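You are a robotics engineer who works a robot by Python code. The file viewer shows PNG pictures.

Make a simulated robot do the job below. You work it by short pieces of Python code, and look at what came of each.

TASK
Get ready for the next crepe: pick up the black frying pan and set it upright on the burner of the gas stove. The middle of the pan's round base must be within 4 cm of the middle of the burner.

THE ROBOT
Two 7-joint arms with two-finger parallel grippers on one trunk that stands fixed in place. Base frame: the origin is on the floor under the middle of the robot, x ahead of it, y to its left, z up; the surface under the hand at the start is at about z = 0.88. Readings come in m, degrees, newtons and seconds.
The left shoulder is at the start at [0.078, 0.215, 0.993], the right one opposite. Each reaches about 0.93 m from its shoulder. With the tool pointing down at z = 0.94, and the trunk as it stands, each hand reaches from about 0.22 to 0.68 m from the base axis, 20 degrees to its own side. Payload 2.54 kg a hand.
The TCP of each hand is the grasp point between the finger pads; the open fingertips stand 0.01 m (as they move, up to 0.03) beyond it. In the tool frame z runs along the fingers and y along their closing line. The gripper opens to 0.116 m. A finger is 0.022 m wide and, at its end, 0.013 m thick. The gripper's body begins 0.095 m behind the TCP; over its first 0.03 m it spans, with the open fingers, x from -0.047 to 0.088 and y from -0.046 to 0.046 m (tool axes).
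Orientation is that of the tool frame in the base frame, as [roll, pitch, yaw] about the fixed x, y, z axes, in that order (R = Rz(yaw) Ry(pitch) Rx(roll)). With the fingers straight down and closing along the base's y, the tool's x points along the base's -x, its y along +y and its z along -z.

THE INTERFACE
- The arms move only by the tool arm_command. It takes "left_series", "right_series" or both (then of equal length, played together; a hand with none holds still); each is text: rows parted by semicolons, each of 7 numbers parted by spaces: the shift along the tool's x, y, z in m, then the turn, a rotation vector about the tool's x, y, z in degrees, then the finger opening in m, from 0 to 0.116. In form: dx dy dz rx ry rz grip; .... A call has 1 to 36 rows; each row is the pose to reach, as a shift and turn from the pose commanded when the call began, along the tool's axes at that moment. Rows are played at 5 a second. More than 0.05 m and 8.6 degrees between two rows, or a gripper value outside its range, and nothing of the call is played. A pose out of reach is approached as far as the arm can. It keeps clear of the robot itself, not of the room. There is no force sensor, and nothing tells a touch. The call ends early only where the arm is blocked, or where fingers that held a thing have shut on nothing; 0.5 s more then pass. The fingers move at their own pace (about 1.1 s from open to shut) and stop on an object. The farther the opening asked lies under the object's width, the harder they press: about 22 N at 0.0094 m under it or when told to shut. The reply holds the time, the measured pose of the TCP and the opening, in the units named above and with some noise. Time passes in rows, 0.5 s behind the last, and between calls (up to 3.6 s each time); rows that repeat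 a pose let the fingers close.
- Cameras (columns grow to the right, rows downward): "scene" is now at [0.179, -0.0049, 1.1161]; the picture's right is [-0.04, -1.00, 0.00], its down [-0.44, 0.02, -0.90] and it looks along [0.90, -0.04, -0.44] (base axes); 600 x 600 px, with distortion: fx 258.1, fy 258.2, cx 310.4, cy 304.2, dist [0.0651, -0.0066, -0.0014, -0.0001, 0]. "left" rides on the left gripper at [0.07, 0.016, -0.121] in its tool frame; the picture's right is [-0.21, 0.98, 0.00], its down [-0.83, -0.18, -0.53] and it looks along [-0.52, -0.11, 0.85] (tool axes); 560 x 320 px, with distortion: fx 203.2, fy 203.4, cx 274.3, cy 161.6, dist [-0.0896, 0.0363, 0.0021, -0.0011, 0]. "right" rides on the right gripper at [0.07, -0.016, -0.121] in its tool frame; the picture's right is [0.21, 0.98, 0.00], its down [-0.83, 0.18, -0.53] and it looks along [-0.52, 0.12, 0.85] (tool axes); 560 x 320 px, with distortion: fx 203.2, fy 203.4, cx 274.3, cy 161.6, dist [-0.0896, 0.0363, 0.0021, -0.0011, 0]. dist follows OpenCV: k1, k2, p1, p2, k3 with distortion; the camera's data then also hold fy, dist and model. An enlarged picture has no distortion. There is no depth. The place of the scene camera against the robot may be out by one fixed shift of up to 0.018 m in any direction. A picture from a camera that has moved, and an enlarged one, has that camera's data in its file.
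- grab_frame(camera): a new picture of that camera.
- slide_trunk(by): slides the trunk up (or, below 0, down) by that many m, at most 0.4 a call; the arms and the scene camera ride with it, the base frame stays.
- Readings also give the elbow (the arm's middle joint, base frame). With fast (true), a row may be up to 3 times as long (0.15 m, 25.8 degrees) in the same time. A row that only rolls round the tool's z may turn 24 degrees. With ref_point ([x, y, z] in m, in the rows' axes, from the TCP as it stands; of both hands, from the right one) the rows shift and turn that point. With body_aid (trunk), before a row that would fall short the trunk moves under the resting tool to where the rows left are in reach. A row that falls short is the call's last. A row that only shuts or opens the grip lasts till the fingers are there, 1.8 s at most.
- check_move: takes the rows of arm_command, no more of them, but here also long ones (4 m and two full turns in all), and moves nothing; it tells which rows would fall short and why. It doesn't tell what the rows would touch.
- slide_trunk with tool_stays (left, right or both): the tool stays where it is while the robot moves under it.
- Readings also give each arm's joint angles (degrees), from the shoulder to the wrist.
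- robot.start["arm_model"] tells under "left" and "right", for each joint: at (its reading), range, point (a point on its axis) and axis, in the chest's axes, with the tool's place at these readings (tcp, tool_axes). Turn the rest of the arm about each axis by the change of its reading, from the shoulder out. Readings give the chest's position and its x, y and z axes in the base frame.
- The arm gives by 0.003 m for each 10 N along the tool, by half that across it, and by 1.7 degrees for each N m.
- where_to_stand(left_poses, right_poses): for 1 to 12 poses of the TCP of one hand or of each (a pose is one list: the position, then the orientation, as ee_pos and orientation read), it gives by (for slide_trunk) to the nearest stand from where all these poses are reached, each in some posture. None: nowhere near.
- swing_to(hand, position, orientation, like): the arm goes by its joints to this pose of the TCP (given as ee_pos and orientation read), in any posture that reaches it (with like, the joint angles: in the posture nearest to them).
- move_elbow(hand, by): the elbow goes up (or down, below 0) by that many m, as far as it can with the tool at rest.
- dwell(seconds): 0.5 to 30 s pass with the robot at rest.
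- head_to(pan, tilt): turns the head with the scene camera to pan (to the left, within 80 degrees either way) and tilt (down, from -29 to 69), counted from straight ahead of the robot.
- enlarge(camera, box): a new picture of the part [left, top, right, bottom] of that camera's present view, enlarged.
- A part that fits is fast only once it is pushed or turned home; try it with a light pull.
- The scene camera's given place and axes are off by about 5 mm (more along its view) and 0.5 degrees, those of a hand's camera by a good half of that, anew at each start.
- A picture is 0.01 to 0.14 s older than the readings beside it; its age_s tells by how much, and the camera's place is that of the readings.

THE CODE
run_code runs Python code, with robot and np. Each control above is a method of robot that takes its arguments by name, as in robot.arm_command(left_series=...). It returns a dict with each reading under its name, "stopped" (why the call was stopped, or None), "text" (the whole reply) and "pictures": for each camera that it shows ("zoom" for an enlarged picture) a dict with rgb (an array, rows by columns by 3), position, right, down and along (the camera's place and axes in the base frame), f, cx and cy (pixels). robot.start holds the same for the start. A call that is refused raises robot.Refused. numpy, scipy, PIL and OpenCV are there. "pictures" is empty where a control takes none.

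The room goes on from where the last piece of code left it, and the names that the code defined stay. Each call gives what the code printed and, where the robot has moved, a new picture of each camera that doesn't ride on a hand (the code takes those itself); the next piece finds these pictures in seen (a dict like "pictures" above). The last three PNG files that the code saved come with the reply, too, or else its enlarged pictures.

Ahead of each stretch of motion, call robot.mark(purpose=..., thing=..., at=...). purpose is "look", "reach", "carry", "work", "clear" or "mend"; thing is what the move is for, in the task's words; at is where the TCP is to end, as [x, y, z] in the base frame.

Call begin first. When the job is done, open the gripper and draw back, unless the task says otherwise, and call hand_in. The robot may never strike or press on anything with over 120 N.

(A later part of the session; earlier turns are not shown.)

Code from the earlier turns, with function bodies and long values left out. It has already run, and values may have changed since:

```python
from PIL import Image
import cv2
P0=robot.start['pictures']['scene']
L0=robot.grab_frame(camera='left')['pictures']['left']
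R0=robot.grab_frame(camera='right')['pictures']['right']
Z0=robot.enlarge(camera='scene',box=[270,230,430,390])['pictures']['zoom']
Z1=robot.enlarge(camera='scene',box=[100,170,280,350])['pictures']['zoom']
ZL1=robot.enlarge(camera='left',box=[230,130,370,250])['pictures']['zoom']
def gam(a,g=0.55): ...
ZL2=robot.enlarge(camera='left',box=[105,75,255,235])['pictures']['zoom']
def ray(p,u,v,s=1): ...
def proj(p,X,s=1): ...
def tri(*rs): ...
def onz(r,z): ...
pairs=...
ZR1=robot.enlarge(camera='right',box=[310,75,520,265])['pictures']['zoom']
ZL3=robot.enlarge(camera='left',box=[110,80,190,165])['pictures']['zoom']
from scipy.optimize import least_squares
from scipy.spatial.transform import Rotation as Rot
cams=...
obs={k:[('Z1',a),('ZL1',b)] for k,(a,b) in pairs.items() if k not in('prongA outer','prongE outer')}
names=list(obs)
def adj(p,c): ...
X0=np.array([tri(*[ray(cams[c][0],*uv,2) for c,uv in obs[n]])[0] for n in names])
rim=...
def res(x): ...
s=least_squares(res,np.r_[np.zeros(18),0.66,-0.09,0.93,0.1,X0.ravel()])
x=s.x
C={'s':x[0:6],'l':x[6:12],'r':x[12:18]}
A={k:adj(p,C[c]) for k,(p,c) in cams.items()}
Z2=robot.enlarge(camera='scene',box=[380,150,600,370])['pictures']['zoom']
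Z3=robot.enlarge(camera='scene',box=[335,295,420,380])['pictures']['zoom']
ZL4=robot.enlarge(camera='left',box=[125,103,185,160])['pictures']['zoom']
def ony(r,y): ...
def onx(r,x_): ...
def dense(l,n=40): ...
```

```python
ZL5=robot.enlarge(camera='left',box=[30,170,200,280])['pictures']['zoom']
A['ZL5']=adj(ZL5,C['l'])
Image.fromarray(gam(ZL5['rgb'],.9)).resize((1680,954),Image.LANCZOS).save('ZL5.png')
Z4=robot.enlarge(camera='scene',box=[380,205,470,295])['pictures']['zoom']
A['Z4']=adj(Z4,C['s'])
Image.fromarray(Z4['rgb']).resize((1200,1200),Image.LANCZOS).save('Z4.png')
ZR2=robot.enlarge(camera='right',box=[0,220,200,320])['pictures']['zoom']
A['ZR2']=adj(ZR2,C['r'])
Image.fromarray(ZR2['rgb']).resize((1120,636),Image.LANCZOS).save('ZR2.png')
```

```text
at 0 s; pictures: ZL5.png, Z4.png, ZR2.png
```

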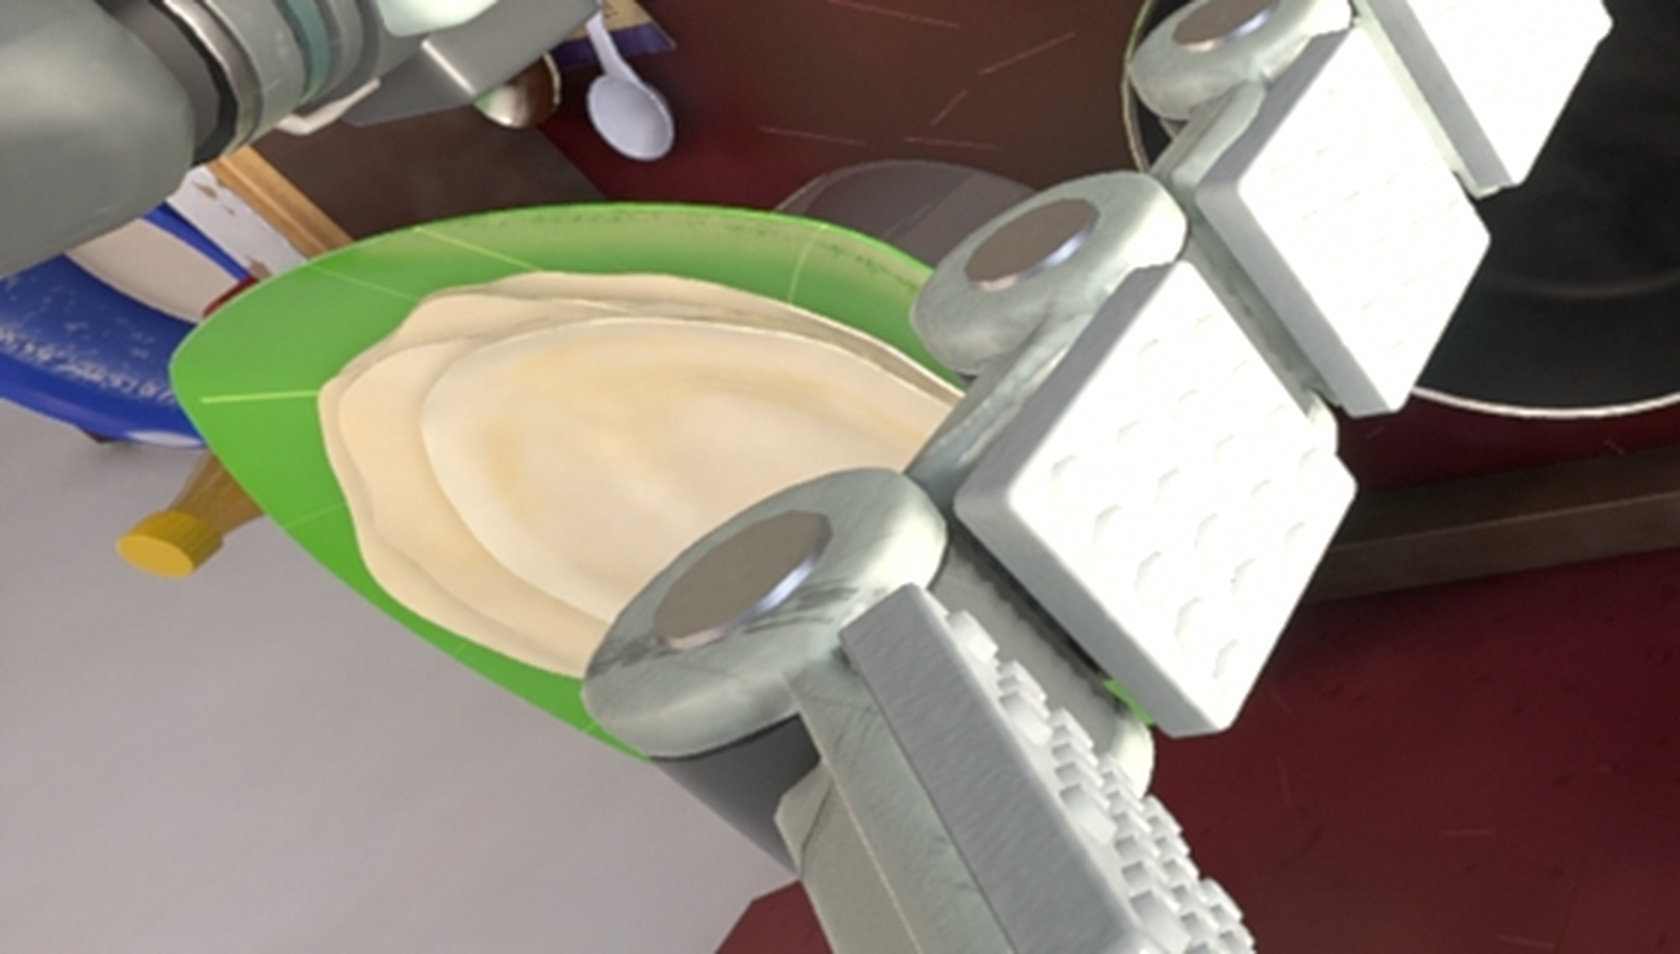

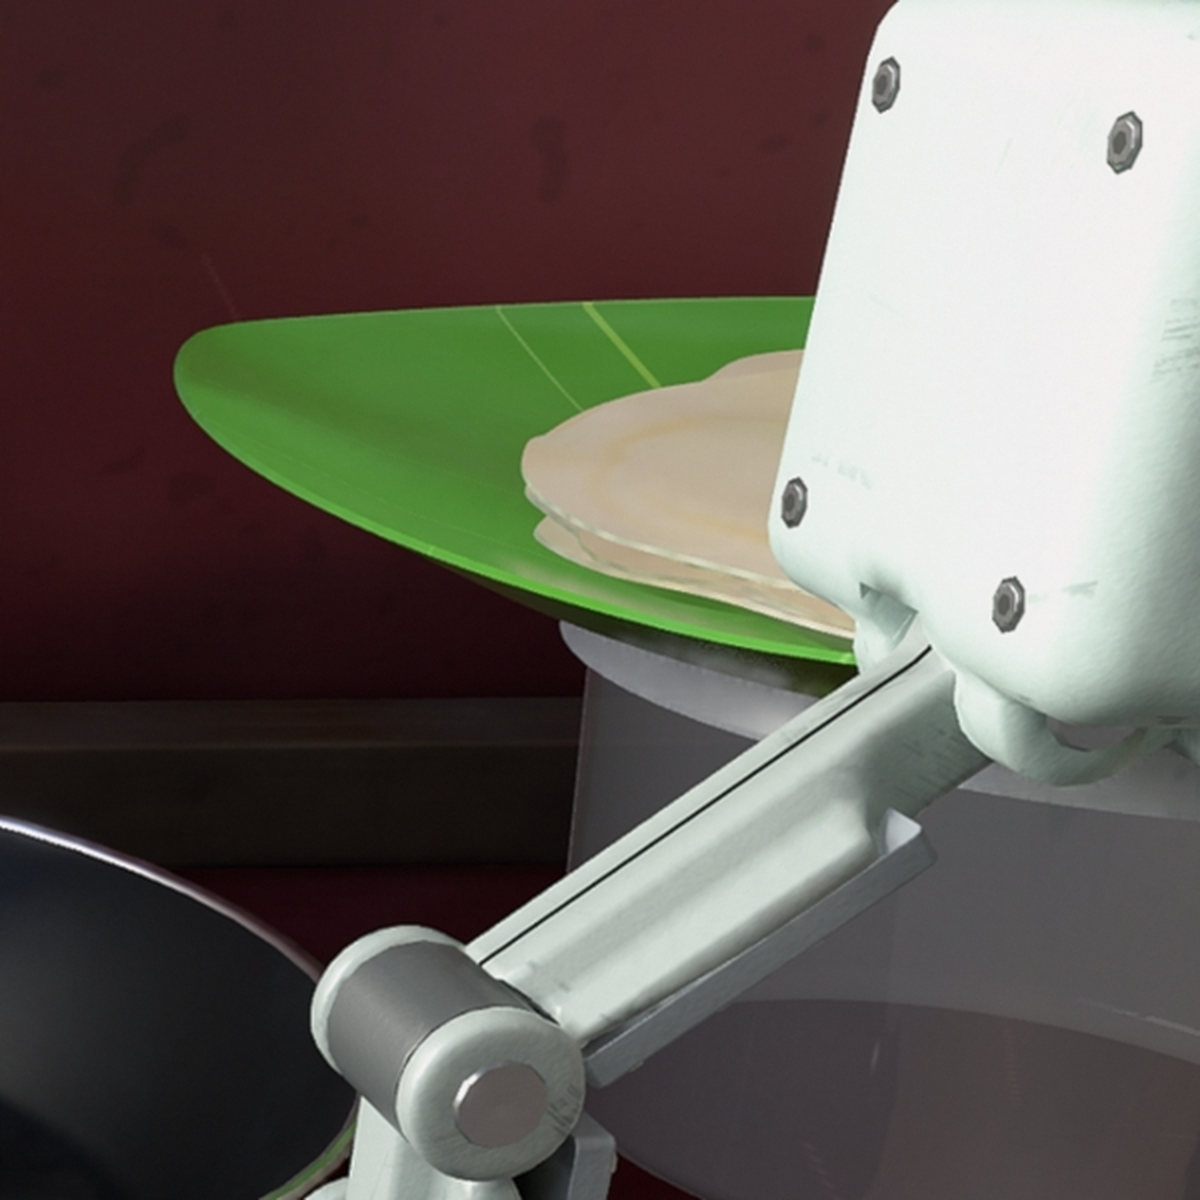

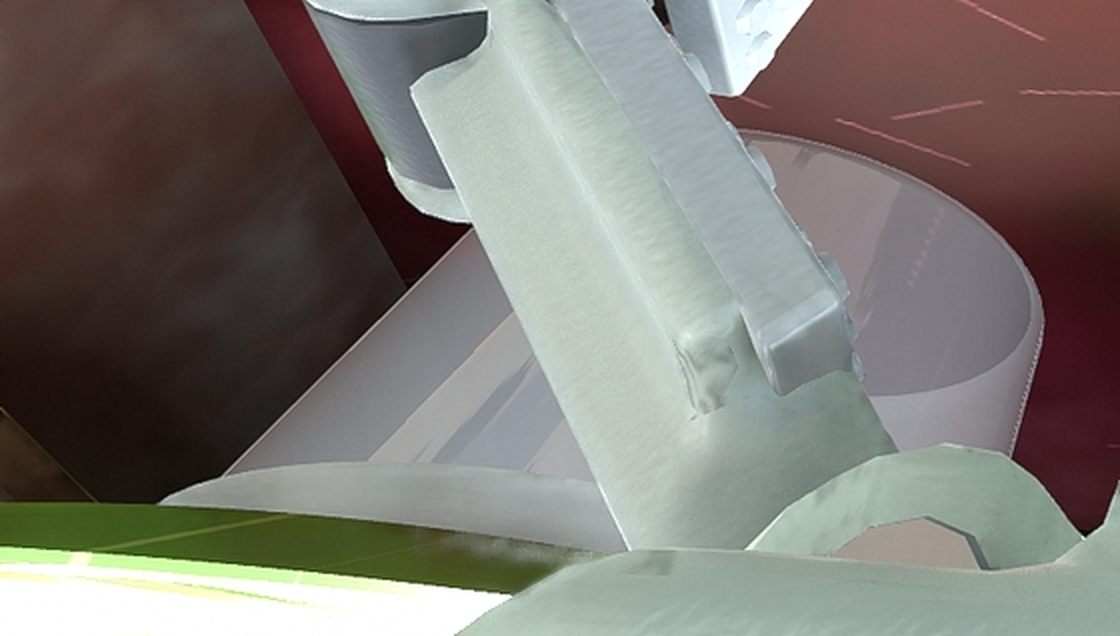

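```python
print('vein',tri(ray(A['Z4'],847,657,2),ray(A['ZL5'],828,222,3)))
S=[(850,663),(700,637),(560,598),(430,553),(300,497),(220,444),(175,378),(200,332),(300,314),(500,303),(800,296)]
Lp=[(930,268),(828,220),(640,202),(415,226),(280,272),(170,370),(280,528),(460,662),(645,762),(1150,724)]
import PIL.ImageDraw as ID
im=Image.new('RGB',(1000,800),'white');d=ID.Draw(im)
def px(P): return (float(300-P[1]*1200),float(800-(P[0]-0.3)*1200))
for z,col in((1.005,'blue'),(1.015,'green'),(1.025,'red')):
    a=[onz(ray(A['Z4'],*uv,2),z) for uv in S]; b=[onz(ray(A['ZL5'],*uv,3),z) for uv in Lp]
    print(z,'\n',np.array(a)[:,:2].T,'\n',np.array(b)[:,:2].T)
    d.line([px(p) for p in a],fill=col,width=2)
    for p in b: u,v=px(p); d.ellipse([u-4,v-4,u+4,v+4],fill=col)
t=np.linspace(0,2*np.pi,60)
d.line([px((0.6853+0.1165*np.cos(a),-0.109+0.1165*np.sin(a))) for a in t],fill='black',width=2)
st=[onz(ray(A['ZL1'],*uv,2),0.997) for uv in [(28,15),(200,350),(325,587)]]
print('stove side',st)
print([onz(ray(A['Z1'],*uv,2),0.997) for uv in [(1133,735),(1163,390)]])
d.line([px(p) for p in st],fill='black',width=2)
for xx in np.arange(.3,.95,.1): d.line([px((xx,.25)),px((xx,-.6))],fill='#ddd'); d.text(px((xx,.24)),'%.1f'%xx,fill='black')
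for yy in np.arange(-.5,.25,.1): d.line([px((.3,yy)),px((.96,yy))],fill='#ddd'); d.text(px((.32,yy)),'%.1f'%yy,fill='black')
print('table edge',onz(ray(A['Z0'],100,1078,2),.883),onz(ray(A['Z0'],1150,1048,2),.883),'back',onz(ray(A['Z0'],100,312,2),.883))
im.save('map.png')
```

```text
vein (array([ 0.6094, -0.2527,  1.001 ]), [0.0005, 0.0005])
1.005 
 [[ 0.5936  0.6058  0.6249  0.6488  0.6818  0.717   0.7674  0.8078  0.8249
   0.8355  0.8421]
 [-0.2445 -0.2317 -0.2222 -0.2146 -0.2086 -0.2089 -0.2184 -0.2361 -0.2602
  -0.3013 -0.361 ]] 
 [[ 0.6286  0.606   0.5887  0.5826  0.5892  0.6157  0.684   0.7574  0.8233
   0.8429]
 [-0.2296 -0.2463 -0.2932 -0.3612 -0.4125 -0.477  -0.5037 -0.5007 -0.4803
  -0.2882]]
1.015 
 [[ 0.5581  0.5692  0.5866  0.6085  0.6386  0.6706  0.7166  0.7535  0.7691
   0.7787  0.7848]
 [-0.2242 -0.2124 -0.2038 -0.1968 -0.1914 -0.1917 -0.2004 -0.2165 -0.2384
  -0.276  -0.3304]] 
 [[ 0.6216  0.5996  0.5827  0.5768  0.5832  0.609   0.6754  0.7467  0.8108
   0.8298]
 [-0.2176 -0.2339 -0.2794 -0.3455 -0.3953 -0.458  -0.484  -0.4811 -0.4612
  -0.2746]]
1.025 
 [[ 0.5226  0.5326  0.5484  0.5681  0.5953  0.6243  0.6659  0.6992  0.7133
   0.722   0.7275]
 [-0.2038 -0.1932 -0.1854 -0.1791 -0.1742 -0.1745 -0.1823 -0.1969 -0.2167
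  -0.2507 -0.2999]] 
 [[ 0.6145  0.5932  0.5768  0.571   0.5773  0.6023  0.6668  0.7361  0.7983
   0.8168]
 [-0.2055 -0.2214 -0.2656 -0.3298 -0.3782 -0.4391 -0.4643 -0.4615 -0.4422
  -0.2609]]
stove side [array([0.5033, 0.0222, 0.997 ]), array([0.6777, 0.0308, 0.997 ]), array([0.8587, 0.0416, 0.997 ])]
[array([0.5059, 0.0226, 0.997 ]), array([0.8674, 0.043 , 0.997 ])]
table edge [0.4594 0.0116 0.883 ] [ 0.4607 -0.1787  0.883 ] back [0.8731 0.0334 0.883 ]
at 0 s; pictures: map.png
```

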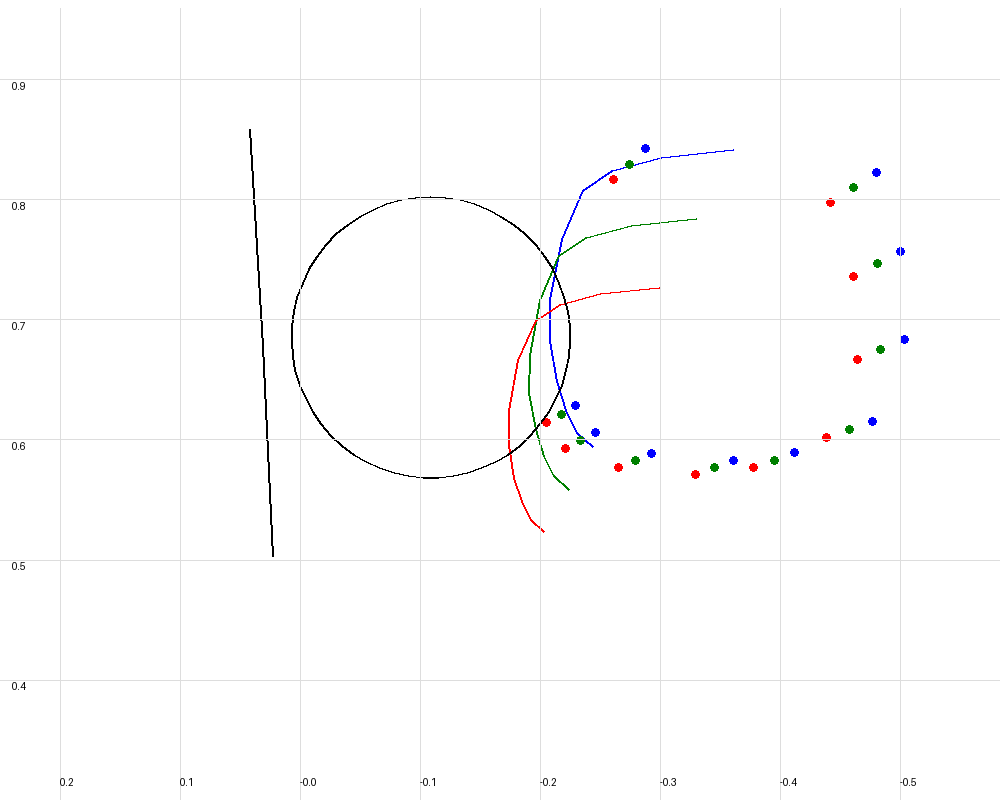

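```python
print('bump',[ony(ray(A['ZL5'],*uv,3),-0.2)-[0.4668,-0.215,0.9393] for uv in [(470,92),(590,10),(425,45)]])
Rdown=np.diag([-1.,1,-1])
def Rt(th,psi=0): return Rot.from_euler('z',psi,degrees=True).as_matrix()@Rot.from_euler('y',-th,degrees=True).as_matrix()@Rdown
cmd=[np.array([0.4668,-0.215,0.9393]),Rdown.copy()]
def rows(poses,base=None):
    p0,R0_=base or cmd; out=[]
    for p,R,g in poses:
        out.append(' '.join('%.5f'%v for v in np.r_[R0_.T@(np.array(p)-p0),Rot.from_matrix(R0_.T@R).as_rotvec(degrees=True),g]))
    return '; '.join(out)
TH=52
Cp=np.array([0.6853,-0.109]);G=np.array([0.515,-0.109,0.929]);Lh=Cp[0]-G[0]
def panpose(cx,cy,dz,psi,g=0.0,th=None):
    a=np.radians(psi);return (np.array([cx-Lh*np.cos(a),cy-Lh*np.sin(a),G[2]+dz]),Rt(th or TH,psi),g)
plan=[((0.468,-0.205,0.985),Rt(15),.1),((0.472,-0.15,1.0),Rt(38),.08),((0.48,-0.109,0.98),Rt(TH),.075),(G,Rt(TH),.075),
 panpose(.685,-.109,.02,0),panpose(.67,-.109,.028,8),panpose(.65,-.11,.033,16),panpose(.62,-.11,.037,25),panpose(.58,-.112,.04,33),panpose(.54,-.116,.05,40),panpose(.52,-.118,.08,44),panpose(.52,-.116,.14,45),panpose(.55,-.07,.18,45),panpose(.62,.06,.185,45),panpose(.694,.188,.175,45),panpose(.694,.188,.145,45)]
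print(robot.check_move(right_series=rows(plan))['text'])
ZL6=robot.enlarge(camera='left',box=[0,100,140,210])['pictures']['zoom']
A['ZL6']=adj(ZL6,C['l'])
Image.fromarray(ZL6['rgb']).resize((1680,954),Image.LANCZOS).save('ZL6.png')
```

```text
bump [array([0.0418, 0.015 , 0.1429]), array([0.0423, 0.015 , 0.1122]), array([0.0294, 0.015 , 0.1428])]
every row is in reach
at 0 s; pictures: scene, ZL6.png
```

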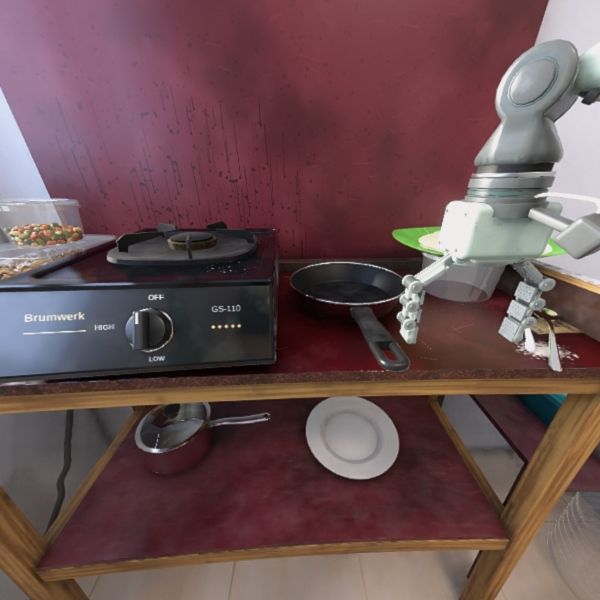

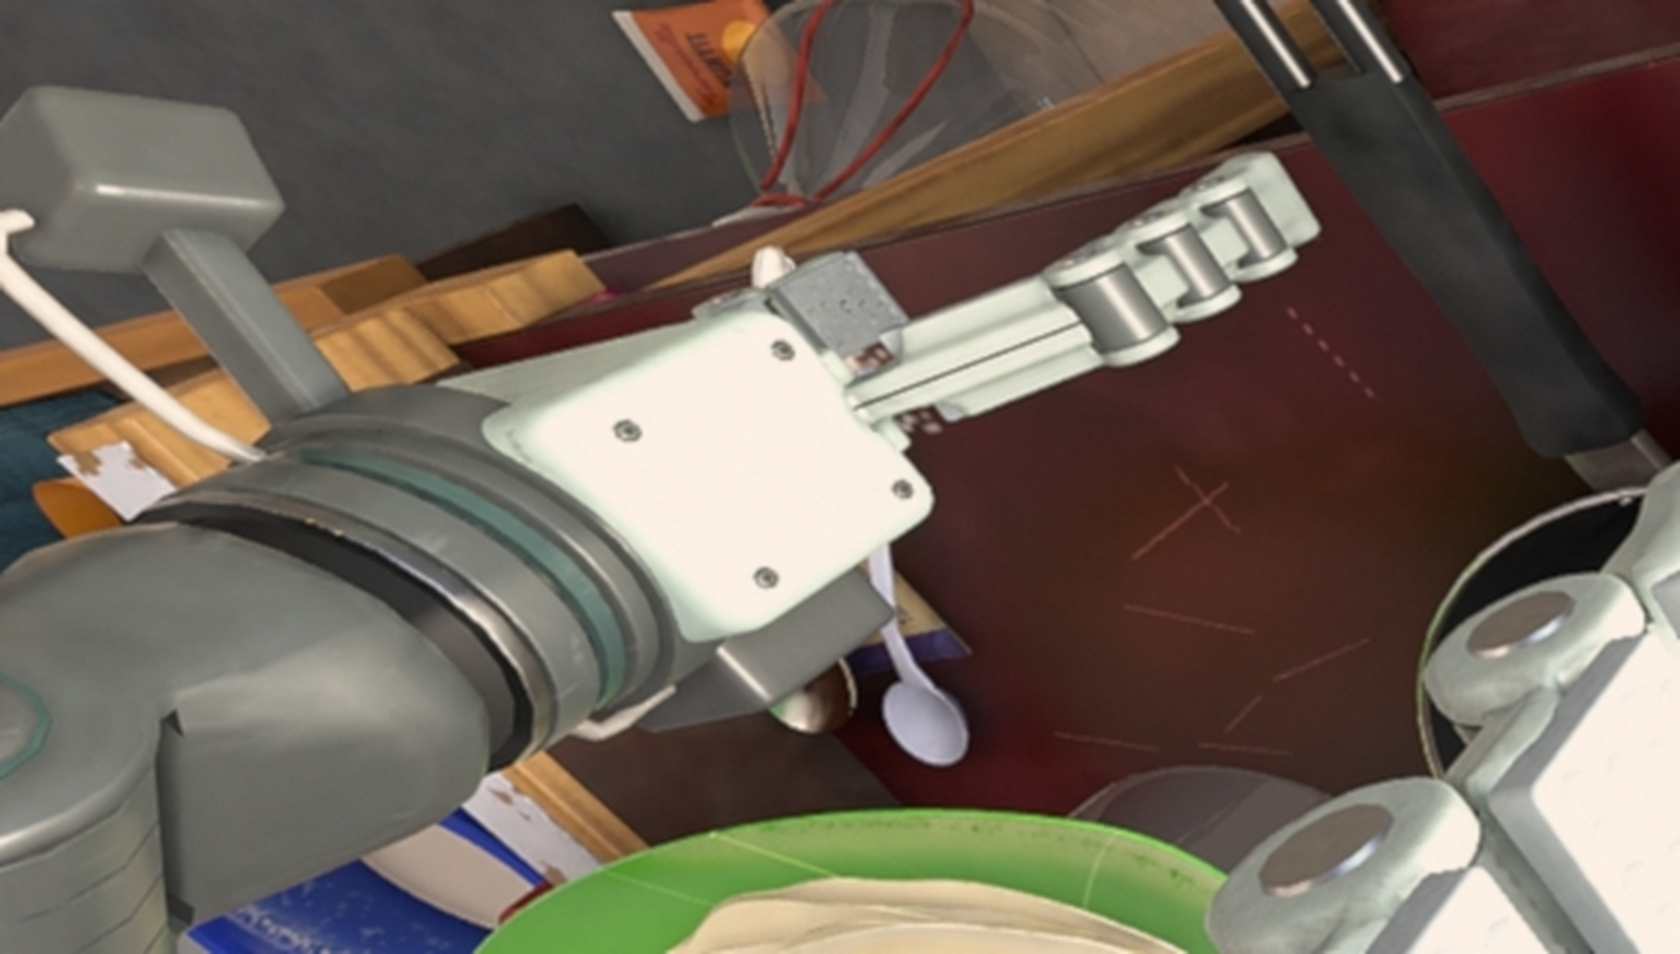

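```python
for a,b in (((940,492),(283,205)),((1060,600),(232,108)),((1070,395),(95,190)),((448,540),(783,350)),((360,498),(903,489))):
    X,e=tri(ray(A['Z2'],*a,2),ray(A['ZL6'],*b,3)); tt=Rdown.T@(X-cmd[0]); print(tt,e,'at grasp',G+Rt(TH)@tt)
for k in (0,0.4,0.7):
    pl=plan[:4]+[panpose(cx,cy,dz,ps*k) for cx,cy,dz,ps in [(.685,-.109,.02,0),(.67,-.109,.028,8),(.65,-.11,.033,16),(.62,-.11,.037,25),(.58,-.112,.04,33),(.54,-.116,.05,40),(.52,-.118,.08,44),(.52,-.116,.14,45),(.55,-.07,.18,45),(.62,.06,.185,45),(.694,.188,.175,45),(.694,.188,.145,45)]]
    print(k,robot.check_move(right_series=rows(pl))['text'])
```

```text
[ 0.0689 -0.0009 -0.1317] [0.0001, 0.0001] at grasp [ 0.3688 -0.1099  0.9558]
[ 0.0853 -0.0096 -0.1199] [0.0003, 0.0003] at grasp [ 0.368  -0.1186  0.9356]
[ 0.079  -0.0051 -0.148 ] [0.0009, 0.0009] at grasp [ 0.3497 -0.1141  0.9579]
[ 0.0197  0.0427 -0.112 ] [0.0005, 0.0005] at grasp [ 0.4146 -0.0663  0.9824]
[-0.0142  0.0429 -0.112 ] [0.0004, 0.0004] at grasp [ 0.4355 -0.0661  1.0091]
0 right hand would fall short: row 8, 9, 10, 11, 12, 13, 14, 15, 16 (row 8: joint 4 at its end (1 is at the shoulder); short by 0.01 m and 0.0 degrees; another posture of the arm reaches the last pose; with body_aid the robot looks for a place from which the rows are in reach)
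0.4 right hand would fall short: row 8, 9, 10, 11, 12, 13, 14, 15, 16 (row 8: joint 4 at its end (1 is at the shoulder); short by 0.027 m and 3.0 degrees; another posture of the arm reaches the last pose; with body_aid the robot looks for a place from which the rows are in reach)
0.7 right hand would fall short: row 8, 9, 10, 11, 12, 15, 16 (row 8: joint 4 at its end (1 is at the shoulder); short by 0.028 m and 6.0 degrees; another posture of the arm reaches the last pose; with body_aid the robot looks for a place from which the rows are in reach)
at 0 s; pictures: scene
```

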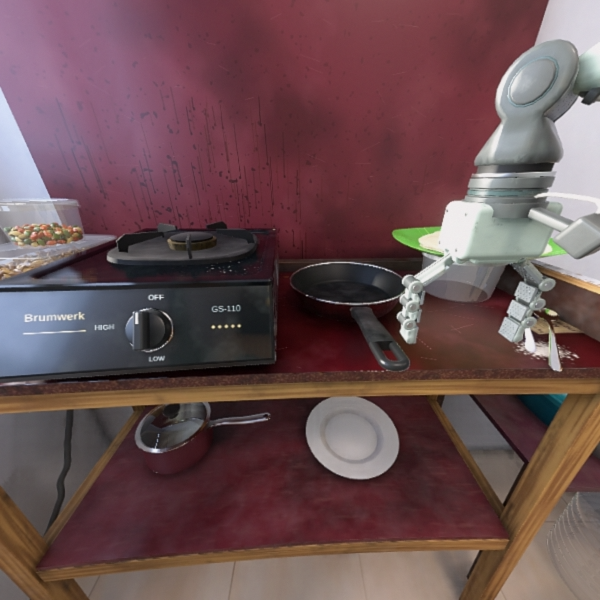

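```python
AM=robot.start['arm_model']['right'];CH=np.array(robot.start['chest position'])
def fk(q):
    R=np.eye(3);t=np.zeros(3);pts=[]
    for qi,a0,p,ax in zip(q,AM['at'],AM['point'],AM['axis']):
        p=np.array(p);pts.append(R@p+t+CH)
        Ri=Rot.from_rotvec(np.array(ax)/np.linalg.norm(ax)*np.radians(qi-a0)).as_matrix()
        t=R@(p-Ri@p)+t;R=R@Ri
    return R@np.array(AM['tcp'])+t+CH,R@np.array(AM['tool_axes']).T,np.array(pts)
for q4 in (130,135,140,142,144):
    q=list(AM['at']);q[3]=q4;pts=fk(q)[2];print(q4,np.linalg.norm(pts[5]-pts[1]))
SH=pts[1]
def wd(p): return np.linalg.norm(np.array(p[0])-0.235*p[1][:,2]-SH)
print([round(wd(p),3) for p in plan])
plate=dense([(0.583,-0.36),(0.588,-0.292),(0.605,-0.245),(0.626,-0.224),(0.649,-0.2146),(0.682,-0.2086),(0.717,-0.209),(0.767,-0.218)],10)
def clear(cx,cy,dz):
    zs=np.linspace(0,.048,7);rs=np.linspace(.095,.1165,7)
    dp=np.linalg.norm(plate-[cx,cy],axis=1).min()
    cp=min(np.hypot(max(dp-r,0),max(abs(0.883+dz+z-1.0)-0.005,0)) for z,r in zip(zs,rs))
    ds=0.022+(cx-0.503)*0.053-cy
    cs=min(np.hypot(max(ds-r,0),max(0.883+dz+z-1.002,0)) for z,r in zip(zs,rs))
    return round(cp,3),round(cs,3)
TH=50;G=np.array([0.518,-0.109,0.929]);Lh=Cp[0]-G[0]
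key=[(.685,-.109,0,0),(.683,-.109,.02,3),(.672,-.109,.027,14),(.65,-.11,.032,25),(.62,-.11,.036,34),(.58,-.112,.042,42),(.54,-.116,.055,47),(.522,-.119,.085,49),(.522,-.117,.14,49),(.55,-.07,.18,48),(.62,.06,.185,47),(.694,.188,.175,45),(.694,.188,.145,45)]
for k in key: print(k,round(wd(panpose(*k)),3),clear(*k[:3]))
pre=[((0.468,-0.205,0.985),Rt(15),.1),((0.474,-0.15,1.0),Rt(38),.08),((0.485,-0.109,0.978),Rt(TH),.075),(G,Rt(TH),.075)]
print([round(wd(p),3) for p in pre])
print(robot.check_move(right_series=rows(pre+[panpose(*k) for k in key]))['text'])
```

```text
130 0.32800311906217927
135 0.30116680104136934
140 0.27376054116164933
142 0.2626503392187461
144 0.25146093328798974
[np.float64(0.396), np.float64(0.321), np.float64(0.275), np.float64(0.285), np.float64(0.291), np.float64(0.269), np.float64(0.257), np.float64(0.254), np.float64(0.254), np.float64(0.265), np.float64(0.289), np.float64(0.329), np.float64(0.358), np.float64(0.394), np.float64(0.47), np.float64(0.455)]
(0.685, -0.109, 0, 0) 0.294 (np.float64(0.064), np.float64(0.024))
(0.683, -0.109, 0.02, 3) 0.293 (np.float64(0.044), np.float64(0.024))
(0.672, -0.109, 0.027, 14) 0.282 (np.float64(0.037), np.float64(0.023))
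(0.65, -0.11, 0.032, 25) 0.287 (np.float64(0.032), np.float64(0.023))
(0.62, -0.11, 0.036, 34) 0.296 (np.float64(0.028), np.float64(0.022))
(0.58, -0.112, 0.042, 42) 0.305 (np.float64(0.022), np.float64(0.022))
(0.54, -0.116, 0.055, 47) 0.309 (np.float64(0.023), np.float64(0.023))
(0.522, -0.119, 0.085, 49) 0.323 (np.float64(0.033), np.float64(0.029))
(0.522, -0.117, 0.14, 49) 0.354 (np.float64(0.057), np.float64(0.05))
(0.55, -0.07, 0.18, 48) 0.376 (np.float64(0.096), np.float64(0.061))
(0.62, 0.06, 0.185, 47) 0.409 (np.float64(0.19), np.float64(0.066))
(0.694, 0.188, 0.175, 45) 0.48 (np.float64(0.298), np.float64(0.056))
(0.694, 0.188, 0.145, 45) 0.464 (np.float64(0.289), np.float64(0.026))
[np.float64(0.396), np.float64(0.323), np.float64(0.285), np.float64(0.294)]
right hand would fall short: row 10 (row 10: joint 7 at its end (1 is at the shoulder); short by 0.003 m and 1.0 degrees; another posture of the arm reaches the last pose; with body_aid the robot looks for a place from which the rows are in reach)
at 0 s; pictures: scene
```

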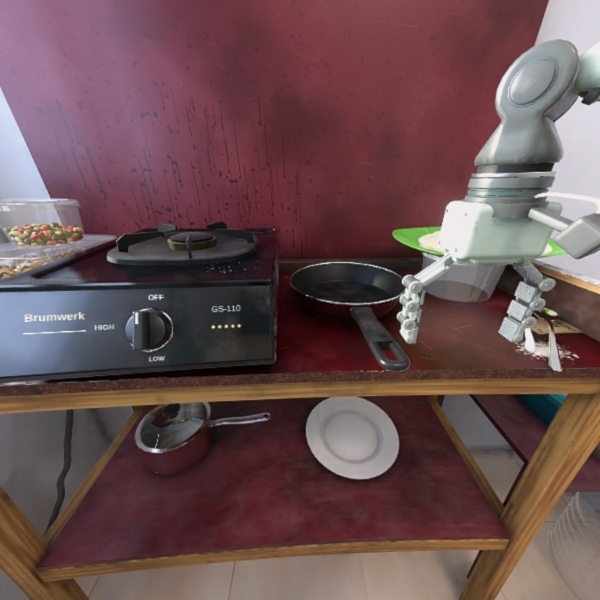

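```python
RG=np.array(AM['range'])
def swivel(pts):
    n=pts[5]-pts[1];n/=np.linalg.norm(n);u=np.array([0,0,1.])-n*n[2];u/=np.linalg.norm(u);w=np.cross(n,u)
    e=pts[3]-pts[1];return np.degrees(np.arctan2(e@w,e@u))
def ik(p,R,sw,q0):
    def f(q):
        t,Rq,pts=fk(q);return np.r_[(t-p)*100,Rot.from_matrix(R.T@Rq).as_rotvec()*30,(swivel(pts)-sw)*0.2]
    return least_squares(f,q0).x
print('start swivel',swivel(fk(AM['at'])[2]))
for sw in (30,45,60,75,90):
    q=np.array(AM['at']);print('sw',sw)
    for i,p in enumerate(pre+[panpose(*k) for k in key]):
        q=ik(np.array(p[0]),p[1],sw,q)
        if i in(3,6,8,9,10,11,12,14,16):print(i+1,q.round(0),fk(q)[2][3].round(2),'!' if ((q<RG[:,0])|(q>RG[:,1])).any() else '')
```

```text
start swivel 53.299563444308504
sw 30
4 [ -19.  158.   36.  136. -112.   45.  -66.] [ 0.2  -0.33  1.3 ] !
7 [  -4.  153.   18.  138. -112.   22.  -86.] [ 0.12 -0.37  1.31] !
9 [   7.  154.   -9.  136.   36.   14. -262.] [ 0.06 -0.37  1.31] !
10 [  11.  155.  -18.  134.   36.   28. -272.] [ 0.04 -0.37  1.31] !
11 [  15.  158.  -24.  134.   34.   39. -275.] [ 0.01 -0.36  1.31] !
12 [  19.  161.  -26.  131.   31.   47. -273.] [-0.01 -0.34  1.31] !
13 [  22.  164.  -23.  125.   30.   54. -264.] [-0.03 -0.32  1.31] !
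15 [   2.  155.   22.  114.    3.   32. -213.] [ 0.09 -0.35  1.32] !
17 [ -22.  165.   43.  102.  -31.   23. -175.] [ 0.22 -0.29  1.31] !
sw 45
4 [ -30.  148.   47.  136. -113.   58.  -72.] [ 0.24 -0.39  1.25] !
7 [ -11.  140.   27.  138. -108.   35.  -96.] [ 0.15 -0.43  1.26] 
9 [   9.  140.   -4.  136.  -29.   13. -200.] [ 0.06 -0.44  1.26] !
10 [  15.  142.  -14.  134.    3.   23. -241.] [ 0.02 -0.43  1.26] !
11 [  21.  145.  -21.  134.   10.   33. -253.] [-0.01 -0.42  1.26] !
12 [  25.  148.  -22.  131.   12.   41. -254.] [-0.03 -0.4   1.27] !
13 [  27.  151.  -18.  125.   13.   49. -248.] [-0.04 -0.39  1.27] !
15 [  -5.  144.   34.  114.  -24.   35. -191.] [ 0.12 -0.41  1.28] !
17 [ -31.  157.   56.  102.  -57.   32. -156.] [ 0.26 -0.34  1.27] !
sw 60
4 [ -43.  140.   61.  136. -115.   71.  -79.] [ 0.28 -0.43  1.19] 
7 [ -22.  128.   41.  138. -108.   48. -102.] [ 0.18 -0.48  1.2 ] 
9 [   9.  126.    2.  136.  -64.   24. -169.] [ 0.06 -0.5   1.2 ] 
10 [  19.  129.  -10.  134.  -32.   27. -209.] [ 0.02 -0.49  1.2 ] !
11 [  28.  132.  -19.  134.  -17.   34. -228.] [-0.01 -0.48  1.21] !
12 [  31.  136.  -19.  131.  -10.   41. -233.] [-0.03 -0.46  1.21] !
13 [  31.  139.  -13.  125.   -6.   48. -230.] [-0.04 -0.45  1.23] !
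15 [ -16.  135.   49.  114.  -45.   42. -174.] [ 0.16 -0.45  1.24] !
17 [ -42.  152.   71.  102.  -73.   42. -148.] [ 0.3  -0.36  1.22] !
sw 75
4 [ -61.  135.   79.  136. -119.   84.  -85.] [ 0.31 -0.45  1.12] 
7 [ -41.  120.   63.  138. -110.   62. -108.] [ 0.21 -0.51  1.13] 
9 [   6.  113.   11.  136.  -77.   37. -160.] [ 0.08 -0.54  1.13] 
10 [  23.  115.   -7.  134.  -54.   37. -189.] [ 0.04 -0.53  1.14] !
11 [  35.  119.  -18.  134.  -38.   41. -208.] [-0.   -0.52  1.14] !
12 [  38.  123.  -18.  131.  -29.   46. -214.] [-0.02 -0.51  1.15] !
13 [  34.  126.   -8.  125.  -23.   52. -213.] [-0.02 -0.5   1.17] !
15 [ -32.  129.   70.  114.  -60.   52. -163.] [ 0.21 -0.48  1.19] 
17 [ -55.  150.   87.  102.  -84.   54. -145.] [ 0.33 -0.37  1.17] !
sw 90
4 [ -80.  135.   99.  136. -124.   96.  -93.] [ 0.34 -0.45  1.04] !
7 [ -70.  117.   94.  138. -112.   75. -114.] [ 0.24 -0.52  1.06] !
9 [ -14.  100.   37.  136.  -85.   51. -157.] [ 0.11 -0.56  1.06] 
10 [  28.  102.   -6.  134.  -67.   49. -179.] [ 0.06 -0.56  1.06] !
11 [  47.  107.  -23.  134.  -54.   51. -194.] [ 0.02 -0.55  1.07] !
12 [  47.  110.  -20.  131.  -45.   54. -200.] [ 0.01 -0.55  1.08] !
13 [  37.  113.   -3.  125.  -38.   58. -199.] [ 0.01 -0.54  1.11] !
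15 [ -52.  127.   94.  114.  -72.   64. -157.] [ 0.26 -0.48  1.13] 
17 [ -68.  151.  103.  102.  -93.   66. -144.] [ 0.37 -0.37  1.11] !
at 0 s; pictures: none, as the robot has not moved
```

```python
B0=np.array([Cp[0],Cp[1],0.883])
def pp(cx,cy,dz,psi,tilt=0,g=0.0):
    Rp=Rot.from_euler('z',psi,degrees=True).as_matrix()@Rot.from_euler('y',tilt,degrees=True).as_matrix()
    return (np.array([cx,cy,0.883+dz])+Rp@(G-B0),Rp@Rt(TH),g)
tt=np.linspace(0,2*np.pi,90,endpoint=False)
PAN=np.concatenate([np.c_[r*np.cos(tt),r*np.sin(tt),z+0*tt] for z,r in zip(np.linspace(0,.048,6),np.linspace(.095,.1165,6))])
from matplotlib.path import Path as MP
plate_poly=MP(np.r_[plate,[(0.83,-0.27),(0.83,-0.48),(0.61,-0.48)]])
def clear2(cx,cy,dz,psi,tilt):
    Rp=Rot.from_euler('z',psi,degrees=True).as_matrix()@Rot.from_euler('y',tilt,degrees=True).as_matrix()
    Q=PAN@Rp.T+[cx,cy,0.883+dz]
    dp=np.linalg.norm(Q[:,None,:2]-plate[None],axis=2).min(1)*~plate_poly.contains_points(Q[:,:2])
    cp=np.hypot(dp,np.maximum(abs(Q[:,2]-1.0)-0.005,0)).min()
    cs=np.linalg.norm(np.c_[np.maximum(0.022+(Q[:,0]-0.503)*0.053-Q[:,1],0),np.maximum(Q[:,2]-1.002,0),np.maximum(0.46-Q[:,0],0)],axis=1).min()
    cb=np.hypot(np.maximum(np.linalg.norm(Q[:,:2]-[.694,.188],axis=1)-.12,0),np.maximum(Q[:,2]-1.028,0)).min()
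    return np.array([cp,cs,cb,Q[:,2].min()-.883]).round(3)
key=[(.685,-.109,0,0,0),(.684,-.109,.022,0,0),(.665,-.109,.032,5,4),(.63,-.11,.04,12,9),(.585,-.113,.05,18,13),(.54,-.119,.07,22,15),(.52,-.121,.10,25,15),(.52,-.117,.145,28,13),(.55,-.07,.185,34,8),(.62,.06,.19,45,2),(.694,.188,.175,55,0),(.694,.188,.145,55,0)]
for k in key: print(k,round(wd(pp(*k)),3),clear2(*k))
for sw in (45,60,75):
    q=np.array(AM['at']);print('sw',sw)
    for i,p in enumerate(pre+[pp(*k) for k in key]):
        q=ik(np.array(p[0]),p[1],sw,q)
        if i>2:print(i+1,q.round(0),'!' if ((q<RG[:,0])|(q>RG[:,1])).any() else '')
r=robot.check_move(right_series=rows(pre+[pp(*k) for k in key]));print({k:v for k,v in r.items() if k!='pictures'})
```

```text
Traceback (most recent call last):
  File "code13", line 8, in <module>
    from matplotlib.path import Path as MP
ModuleNotFoundError: No module named 'matplotlib'
at 0 s; pictures: none, as the robot has not moved
```

```python
poly=np.r_[plate,[(0.83,-0.27),(0.83,-0.48),(0.61,-0.48)]].astype(np.float32)
def clear2(cx,cy,dz,psi,tilt):
    Rp=Rot.from_euler('z',psi,degrees=True).as_matrix()@Rot.from_euler('y',tilt,degrees=True).as_matrix()
    Q=PAN@Rp.T+[cx,cy,0.883+dz]
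    dp=np.array([max(-cv2.pointPolygonTest(poly,(float(a),float(b)),True),0) for a,b in Q[:,:2]])
    cp=np.hypot(dp,np.maximum(abs(Q[:,2]-1.0)-0.005,0)).min()
    cs=np.linalg.norm(np.c_[np.maximum(0.022+(Q[:,0]-0.503)*0.053-Q[:,1],0),np.maximum(Q[:,2]-1.002,0),np.maximum(0.46-Q[:,0],0)],axis=1).min()
    cb=np.hypot(np.maximum(np.linalg.norm(Q[:,:2]-[.694,.188],axis=1)-.12,0),np.maximum(Q[:,2]-1.028,0)).min()
    return np.array([cp,cs,cb,Q[:,2].min()-.883]).round(3)
key=[(.685,-.109,0,0,0),(.684,-.109,.022,0,0),(.665,-.109,.032,5,4),(.63,-.11,.04,12,9),(.585,-.113,.05,18,13),(.54,-.119,.07,22,15),(.52,-.121,.10,25,15),(.52,-.117,.145,28,13),(.55,-.07,.185,34,8),(.62,.06,.19,45,2),(.694,.188,.175,55,0),(.694,.188,.145,55,0)]
for k in key: print(k,round(wd(pp(*k)),3),clear2(*k))
for sw in (45,60,75):
    q=np.array(AM['at']);print('sw',sw)
    for i,p in enumerate(pre+[pp(*k) for k in key]):
        q=ik(np.array(p[0]),p[1],sw,q)
        if i>2:print(i+1,q.round(0),'!' if ((q<RG[:,0])|(q>RG[:,1])).any() else '')
r=robot.check_move(right_series=rows(pre+[pp(*k) for k in key]));print({k:v for k,v in r.items() if k!='pictures'})
```

```text
(0.685, -0.109, 0, 0, 0) 0.294 [0.064 0.024 0.061 0.   ]
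(0.684, -0.109, 0.022, 0, 0) 0.3 [0.042 0.024 0.061 0.022]
(0.665, -0.109, 0.032, 5, 4) 0.303 [0.029 0.023 0.061 0.025]
(0.63, -0.11, 0.04, 12, 9) 0.307 [0.019 0.021 0.066 0.025]
(0.585, -0.113, 0.05, 18, 13) 0.31 [0.013 0.02  0.078 0.029]
(0.54, -0.119, 0.07, 22, 15) 0.312 [0.017 0.023 0.1   0.045]
(0.52, -0.121, 0.1, 25, 15) 0.328 [0.032 0.027 0.111 0.075]
(0.52, -0.117, 0.145, 28, 13) 0.358 [0.057 0.047 0.11  0.124]
(0.55, -0.07, 0.185, 34, 8) 0.383 [0.1   0.056 0.084 0.172]
(0.62, 0.06, 0.19, 45, 2) 0.419 [0.193 0.068 0.042 0.187]
(0.694, 0.188, 0.175, 55, 0) 0.506 [0.298 0.056 0.03  0.175]
(0.694, 0.188, 0.145, 55, 0) 0.491 [0.289 0.026 0.    0.145]
sw 45
4 [ -30.  148.   47.  136. -113.   58.  -72.] !
5 [ -30.  148.   47.  136. -113.   58.  -72.] !
6 [ -27.  147.   48.  135. -108.   58.  -77.] !
7 [-18. 143.  43. 135. -95.  51. -93.] 
8 [  -5.  140.   35.  134.  -75.   45. -118.] 
9 [   7.  140.   26.  133.  -55.   45. -141.] 
10 [  19.  141.   19.  133.  -39.   49. -159.] 
11 [  26.  144.   14.  130.  -29.   53. -171.] 
12 [  28.  147.   12.  124.  -21.   56. -182.] !
13 [  21.  146.   17.  119.  -19.   52. -186.] !
14 [  -6.  145.   38.  112.  -28.   39. -183.] !
15 [ -30.  157.   51.   92.  -27.   36. -194.] !
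16 [ -32.  156.   50.   96.  -29.   31. -193.] !
sw 60
4 [ -43.  140.   61.  136. -115.   71.  -79.] 
5 [ -43.  140.   61.  136. -115.   71.  -79.] 
6 [ -41.  139.   63.  135. -111.   71.  -82.] 
7 [ -32.  135.   59.  135. -100.   65.  -95.] 
8 [ -18.  130.   50.  134.  -83.   58. -114.] 
9 [  -4.  128.   40.  133.  -66.   57. -132.] 
10 [  11.  129.   31.  133.  -52.   59. -146.] 
11 [  20.  131.   25.  130.  -42.   61. -158.] 
12 [  23.  135.   22.  124.  -35.   62. -168.] 
13 [  15.  134.   29.  119.  -35.   58. -172.] 
14 [ -17.  136.   54.  112.  -47.   47. -169.] 
15 [ -40.  151.   66.   92.  -48.   42. -180.] !
16 [ -42.  150.   65.   96.  -52.   39. -178.] !
sw 75
4 [ -61.  135.   79.  136. -119.   84.  -85.] 
5 [ -61.  135.   79.  136. -119.   84.  -85.] 
6 [ -59.  135.   81.  135. -115.   84.  -87.] 
7 [ -51.  130.   79.  135. -104.   78.  -98.] 
8 [ -38.  124.   72.  134.  -89.   72. -113.] 
9 [ -23.  120.   63.  133.  -74.   70. -127.] 
10 [  -5.  119.   51.  133.  -61.   71. -138.] 
11 [   7.  120.   42.  130.  -52.   71. -147.] 
12 [  13.  123.   38.  124.  -46.   71. -156.] 
13 [   2.  124.   47.  119.  -47.   66. -160.] 
14 [ -33.  131.   74.  112.  -61.   57. -159.] 
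15 [ -52.  148.   82.   92.  -64.   51. -171.] !
16 [ -54.  147.   81.   96.  -68.   49. -169.] !
{'stopped': None, 'text': 'right hand would fall short: row 15, 16 (row 15: joint 2 at its end (1 is at the shoulder); short by 0.011 m and 1.0 degrees; another posture of the arm reaches the last pose; with body_aid the robot looks for a place from which the rows are in reach)', 'right hand would fall short': 'row 15, 16 (row 15: joint 2 at its end (1 is at the shoulder); short by 0.011 m and 1.0 degrees; another posture of the arm reaches the last pose; with body_aid the robot looks for a place from which the rows are in reach)'}
at 0 s; pictures: scene
```

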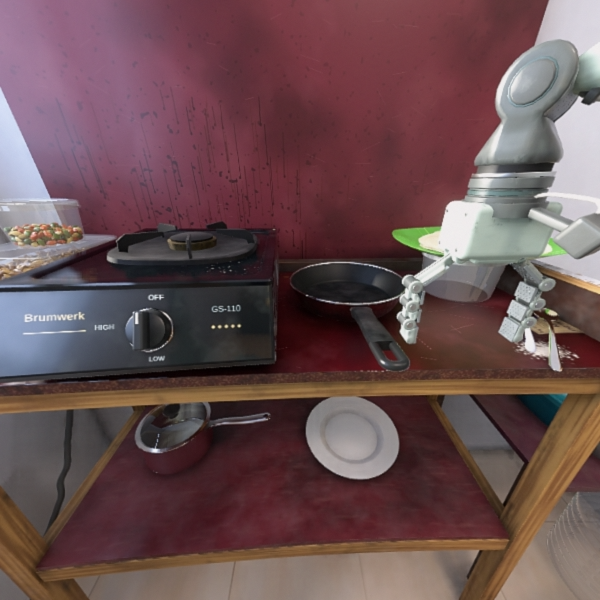

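```python
def margin(q): return np.minimum(q-RG[:,0],RG[:,1]-q)
for TH in (40,50,56):
  for tr in (0,0.055):
    for psi in (50,55,60,65,70):
        best=None;q=np.array([-42,150,65,96,-52,39,-178.])
        p=pp(.694,.188,.16,psi)
        for sw in range(60,106,5):
            q=ik(p[0]-[0,0,tr],p[1],sw,q);m=margin(q).min()
            if best is None or m>best[0]:best=(round(m,1),sw,q.round(0))
        print(TH,tr,psi,*best)
TH=50
```

```text
40 0 50 -7.0 80 [ -57.  154.   92.   89.  -72.   67. -162.]
40 0 55 -6.3 80 [ -57.  153.   90.   86.  -67.   66. -172.]
40 0 60 -6.9 90 [ -65.  154.   99.   82.  -70.   72. -179.]
40 0 65 -13.6 105 [ -74.  157.  113.   77.  -77.   82. -186.]
40 0 70 -22.9 105 [ -74.  158.  112.   70.  -73.   82. -195.]
40 0.055 50 -4.8 80 [ -62.  152.   90.   96.  -78.   63. -158.]
40 0.055 55 -3.9 80 [ -61.  151.   88.   92.  -72.   61. -169.]
40 0.055 60 -4.7 90 [ -69.  151.   97.   88.  -74.   67. -177.]
40 0.055 65 -12.8 100 [ -77.  153.  107.   83.  -77.   74. -185.]
40 0.055 70 -21.6 105 [ -80.  155.  111.   78.  -76.   78. -194.]
50 0 50 -1.3 80 [ -58.  148.   90.   98.  -78.   55. -157.]
50 0 55 -0.4 80 [ -58.  147.   88.   94.  -70.   53. -169.]
50 0 60 -4.3 95 [ -70.  148.  103.   90.  -75.   63. -176.]
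50 0 65 -12.9 105 [ -77.  150.  113.   85.  -76.   70. -185.]
50 0 70 -23.1 105 [ -77.  151.  111.   78.  -70.   71. -195.]
50 0.055 50 0.5 80 [ -62.  146.   88.  104.  -85.   51. -152.]
50 0.055 55 1.6 80 [ -62.  145.   86.  100.  -77.   49. -165.]
50 0.055 60 -4.7 85 [ -67.  145.   90.   96.  -72.   51. -177.]
50 0.055 65 -13.4 100 [ -79.  147.  107.   90.  -76.   62. -185.]
50 0.055 70 -22.6 105 [ -83.  149.  111.   84.  -74.   67. -195.]
56 0 50 1.7 80 [ -59.  145.   89.  103.  -83.   48. -153.]
56 0 55 2.8 85 [ -63.  144.   92.   99.  -78.   49. -165.]
56 0 60 -4.7 90 [ -67.  144.   96.   94.  -72.   52. -177.]
56 0 65 -13.4 105 [ -79.  147.  113.   89.  -76.   62. -185.]
56 0 70 -23.8 105 [ -79.  148.  111.   82.  -69.   64. -196.]
56 0.055 50 2.9 75 [ -58.  144.   81.  108.  -89.   41. -148.]
56 0.055 55 3.9 75 [ -58.  143.   78.  104.  -77.   37. -163.]
56 0.055 60 -3.9 85 [ -68.  142.   89.  100.  -74.   44. -176.]
56 0.055 65 -14.6 95 [ -77.  143.  100.   94.  -72.   51. -187.]
56 0.055 70 -23.9 105 [ -85.  146.  111.   88.  -72.   60. -196.]
at 0 s; pictures: none, as the robot has not moved
```

```python
from scipy.interpolate import PchipInterpolator as Pc
def mk(psm,tl=0,pf=40):
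    return [(.685,-.109,0,0,0),(.684,-.109,.02,.03*psm,0),(.672,-.109,.027,.27*psm,.2*tl),(.65,-.11,.031,.5*psm,.5*tl),(.62,-.11,.034,.69*psm,.7*tl),(.58,-.112,.038,.86*psm,.9*tl),(.54,-.117,.052,.97*psm,tl),(.522,-.12,.085,psm,tl),(.522,-.117,.14,psm,tl),(.55,-.07,.18,(3*psm+pf)/4,.6*tl),(.62,.06,.185,(psm+pf)/2,.2*tl),(.694,.188,.175,pf,0),(.694,.188,.145,pf,0)]
for TH in (45,50,53):
  for tl in (0,4):
    for psm in (42,46,50,54):
        key=mk(psm,tl)
        pre=[((0.468,-0.205,0.985),Rt(15),.1),((0.474,-0.15,1.0),Rt(38),.08),((0.485,-0.109,0.978),Rt(TH),.075)]
        print(TH,tl,psm,round(min(wd(pp(*k)) for k in key),3),robot.check_move(right_series=rows(pre+[pp(*k) for k in key]+[pp(.694,.188,.145,25,0)]))['text'][:150])
TH=50
```

```text
45 0 42 0.287 right hand would fall short: row 15, 16, 17 (row 15: joint 2 at its end (1 is at the shoulder); short by 0.058 m and 0.0 degrees; another posture of t
45 0 46 0.298 every row is in reach
45 0 50 0.301 right hand would fall short: row 9, 10, 11, 12, 13, 15, 16, 17 (row 9: joint 7 at its end (1 is at the shoulder); short by 0.004 m and 1.0 degrees; an
45 0 54 0.301 right hand would fall short: row 9, 10, 11, 12, 13, 15, 16, 17 (row 9: joint 1, 7 at its end (1 is at the shoulder); short by 0.015 m and 5.0 degrees;
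45 4 42 0.304 right hand would fall short: row 15, 16, 17 (row 15: joint 2 at its end (1 is at the shoulder); short by 0.059 m and 0.0 degrees; another posture of t
45 4 46 0.305 right hand would fall short: row 10, 11, 15, 16, 17 (row 10: joint 7 at its end (1 is at the shoulder); short by 0.009 m and 1.0 degrees; another post
45 4 50 0.305 right hand would fall short: row 10, 11, 12, 15, 16, 17 (row 10: joint 1, 7 at its end (1 is at the shoulder); short by 0.033 m and 5.0 degrees; anoth
45 4 54 0.306 right hand would fall short: row 9, 10, 11, 12, 13, 15, 16, 17 (row 9: joint 7 at its end (1 is at the shoulder); short by 0.014 m and 4.0 degrees; an
50 0 42 0.274 right hand would fall short: row 15, 16, 17 (row 15: joint 2 at its end (1 is at the shoulder); short by 0.042 m and 0.0 degrees; another posture of t
50 0 46 0.281 every row is in reach
50 0 50 0.282 right hand would fall short: row 9, 10 (row 9: joint 7 at its end (1 is at the shoulder); short by 0.007 m and 2.0 degrees; another posture of the arm
50 0 54 0.283 right hand would fall short: row 9, 10, 11, 12, 13, 15, 16, 17 (row 9: joint 7 at its end (1 is at the shoulder); short by 0.019 m and 6.0 degrees; an
50 4 42 0.285 right hand would fall short: row 15, 16, 17 (row 15: joint 2 at its end (1 is at the shoulder); short by 0.042 m and 0.0 degrees; another posture of t
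50 4 46 0.286 right hand would fall short: row 10, 11, 12, 15, 16, 17 (row 10: joint 7 at its end (1 is at the shoulder); short by 0.015 m and 2.0 degrees; another 
50 4 50 0.286 right hand would fall short: row 9, 10, 11, 12, 13, 15, 16, 17 (row 9: joint 7 at its end (1 is at the shoulder); short by 0.004 m and 1.0 degrees; an
50 4 54 0.287 right hand would fall short: row 9, 10, 11, 12, 13, 15, 16, 17 (row 9: joint 7 at its end (1 is at the shoulder); short by 0.016 m and 5.0 degrees; an
53 0 42 0.265 right hand would fall short: row 15, 16, 17 (row 15: joint 2 at its end (1 is at the shoulder); short by 0.033 m and 0.0 degrees; another posture of t
53 0 46 0.27 every row is in reach
53 0 50 0.271 right hand would fall short: row 9, 10, 11 (row 9: joint 7 at its end (1 is at the shoulder); short by 0.008 m and 2.0 degrees; another posture of the
53 0 54 0.272 right hand would fall short: row 9, 10, 11, 12, 13, 15, 16, 17 (row 9: joint 7 at its end (1 is at the shoulder); short by 0.021 m and 6.0 degrees; an
53 4 42 0.274 right hand would fall short: row 15, 16, 17 (row 15: joint 2 at its end (1 is at the shoulder); short by 0.033 m and 0.0 degrees; another posture of t
53 4 46 0.275 every row is in reach
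53 4 50 0.275 right hand would fall short: row 9, 10, 11, 12, 13, 15, 16, 17 (row 9: joint 7 at its end (1 is at the shoulder); short by 0.006 m and 2.0 degrees; an
53 4 54 0.276 right hand would fall short: row 9, 10, 11, 12, 13, 15, 16, 17 (row 9: joint 7 at its end (1 is at the shoulder); short by 0.018 m and 6.0 degrees; an
at 0 s; pictures: scene
```

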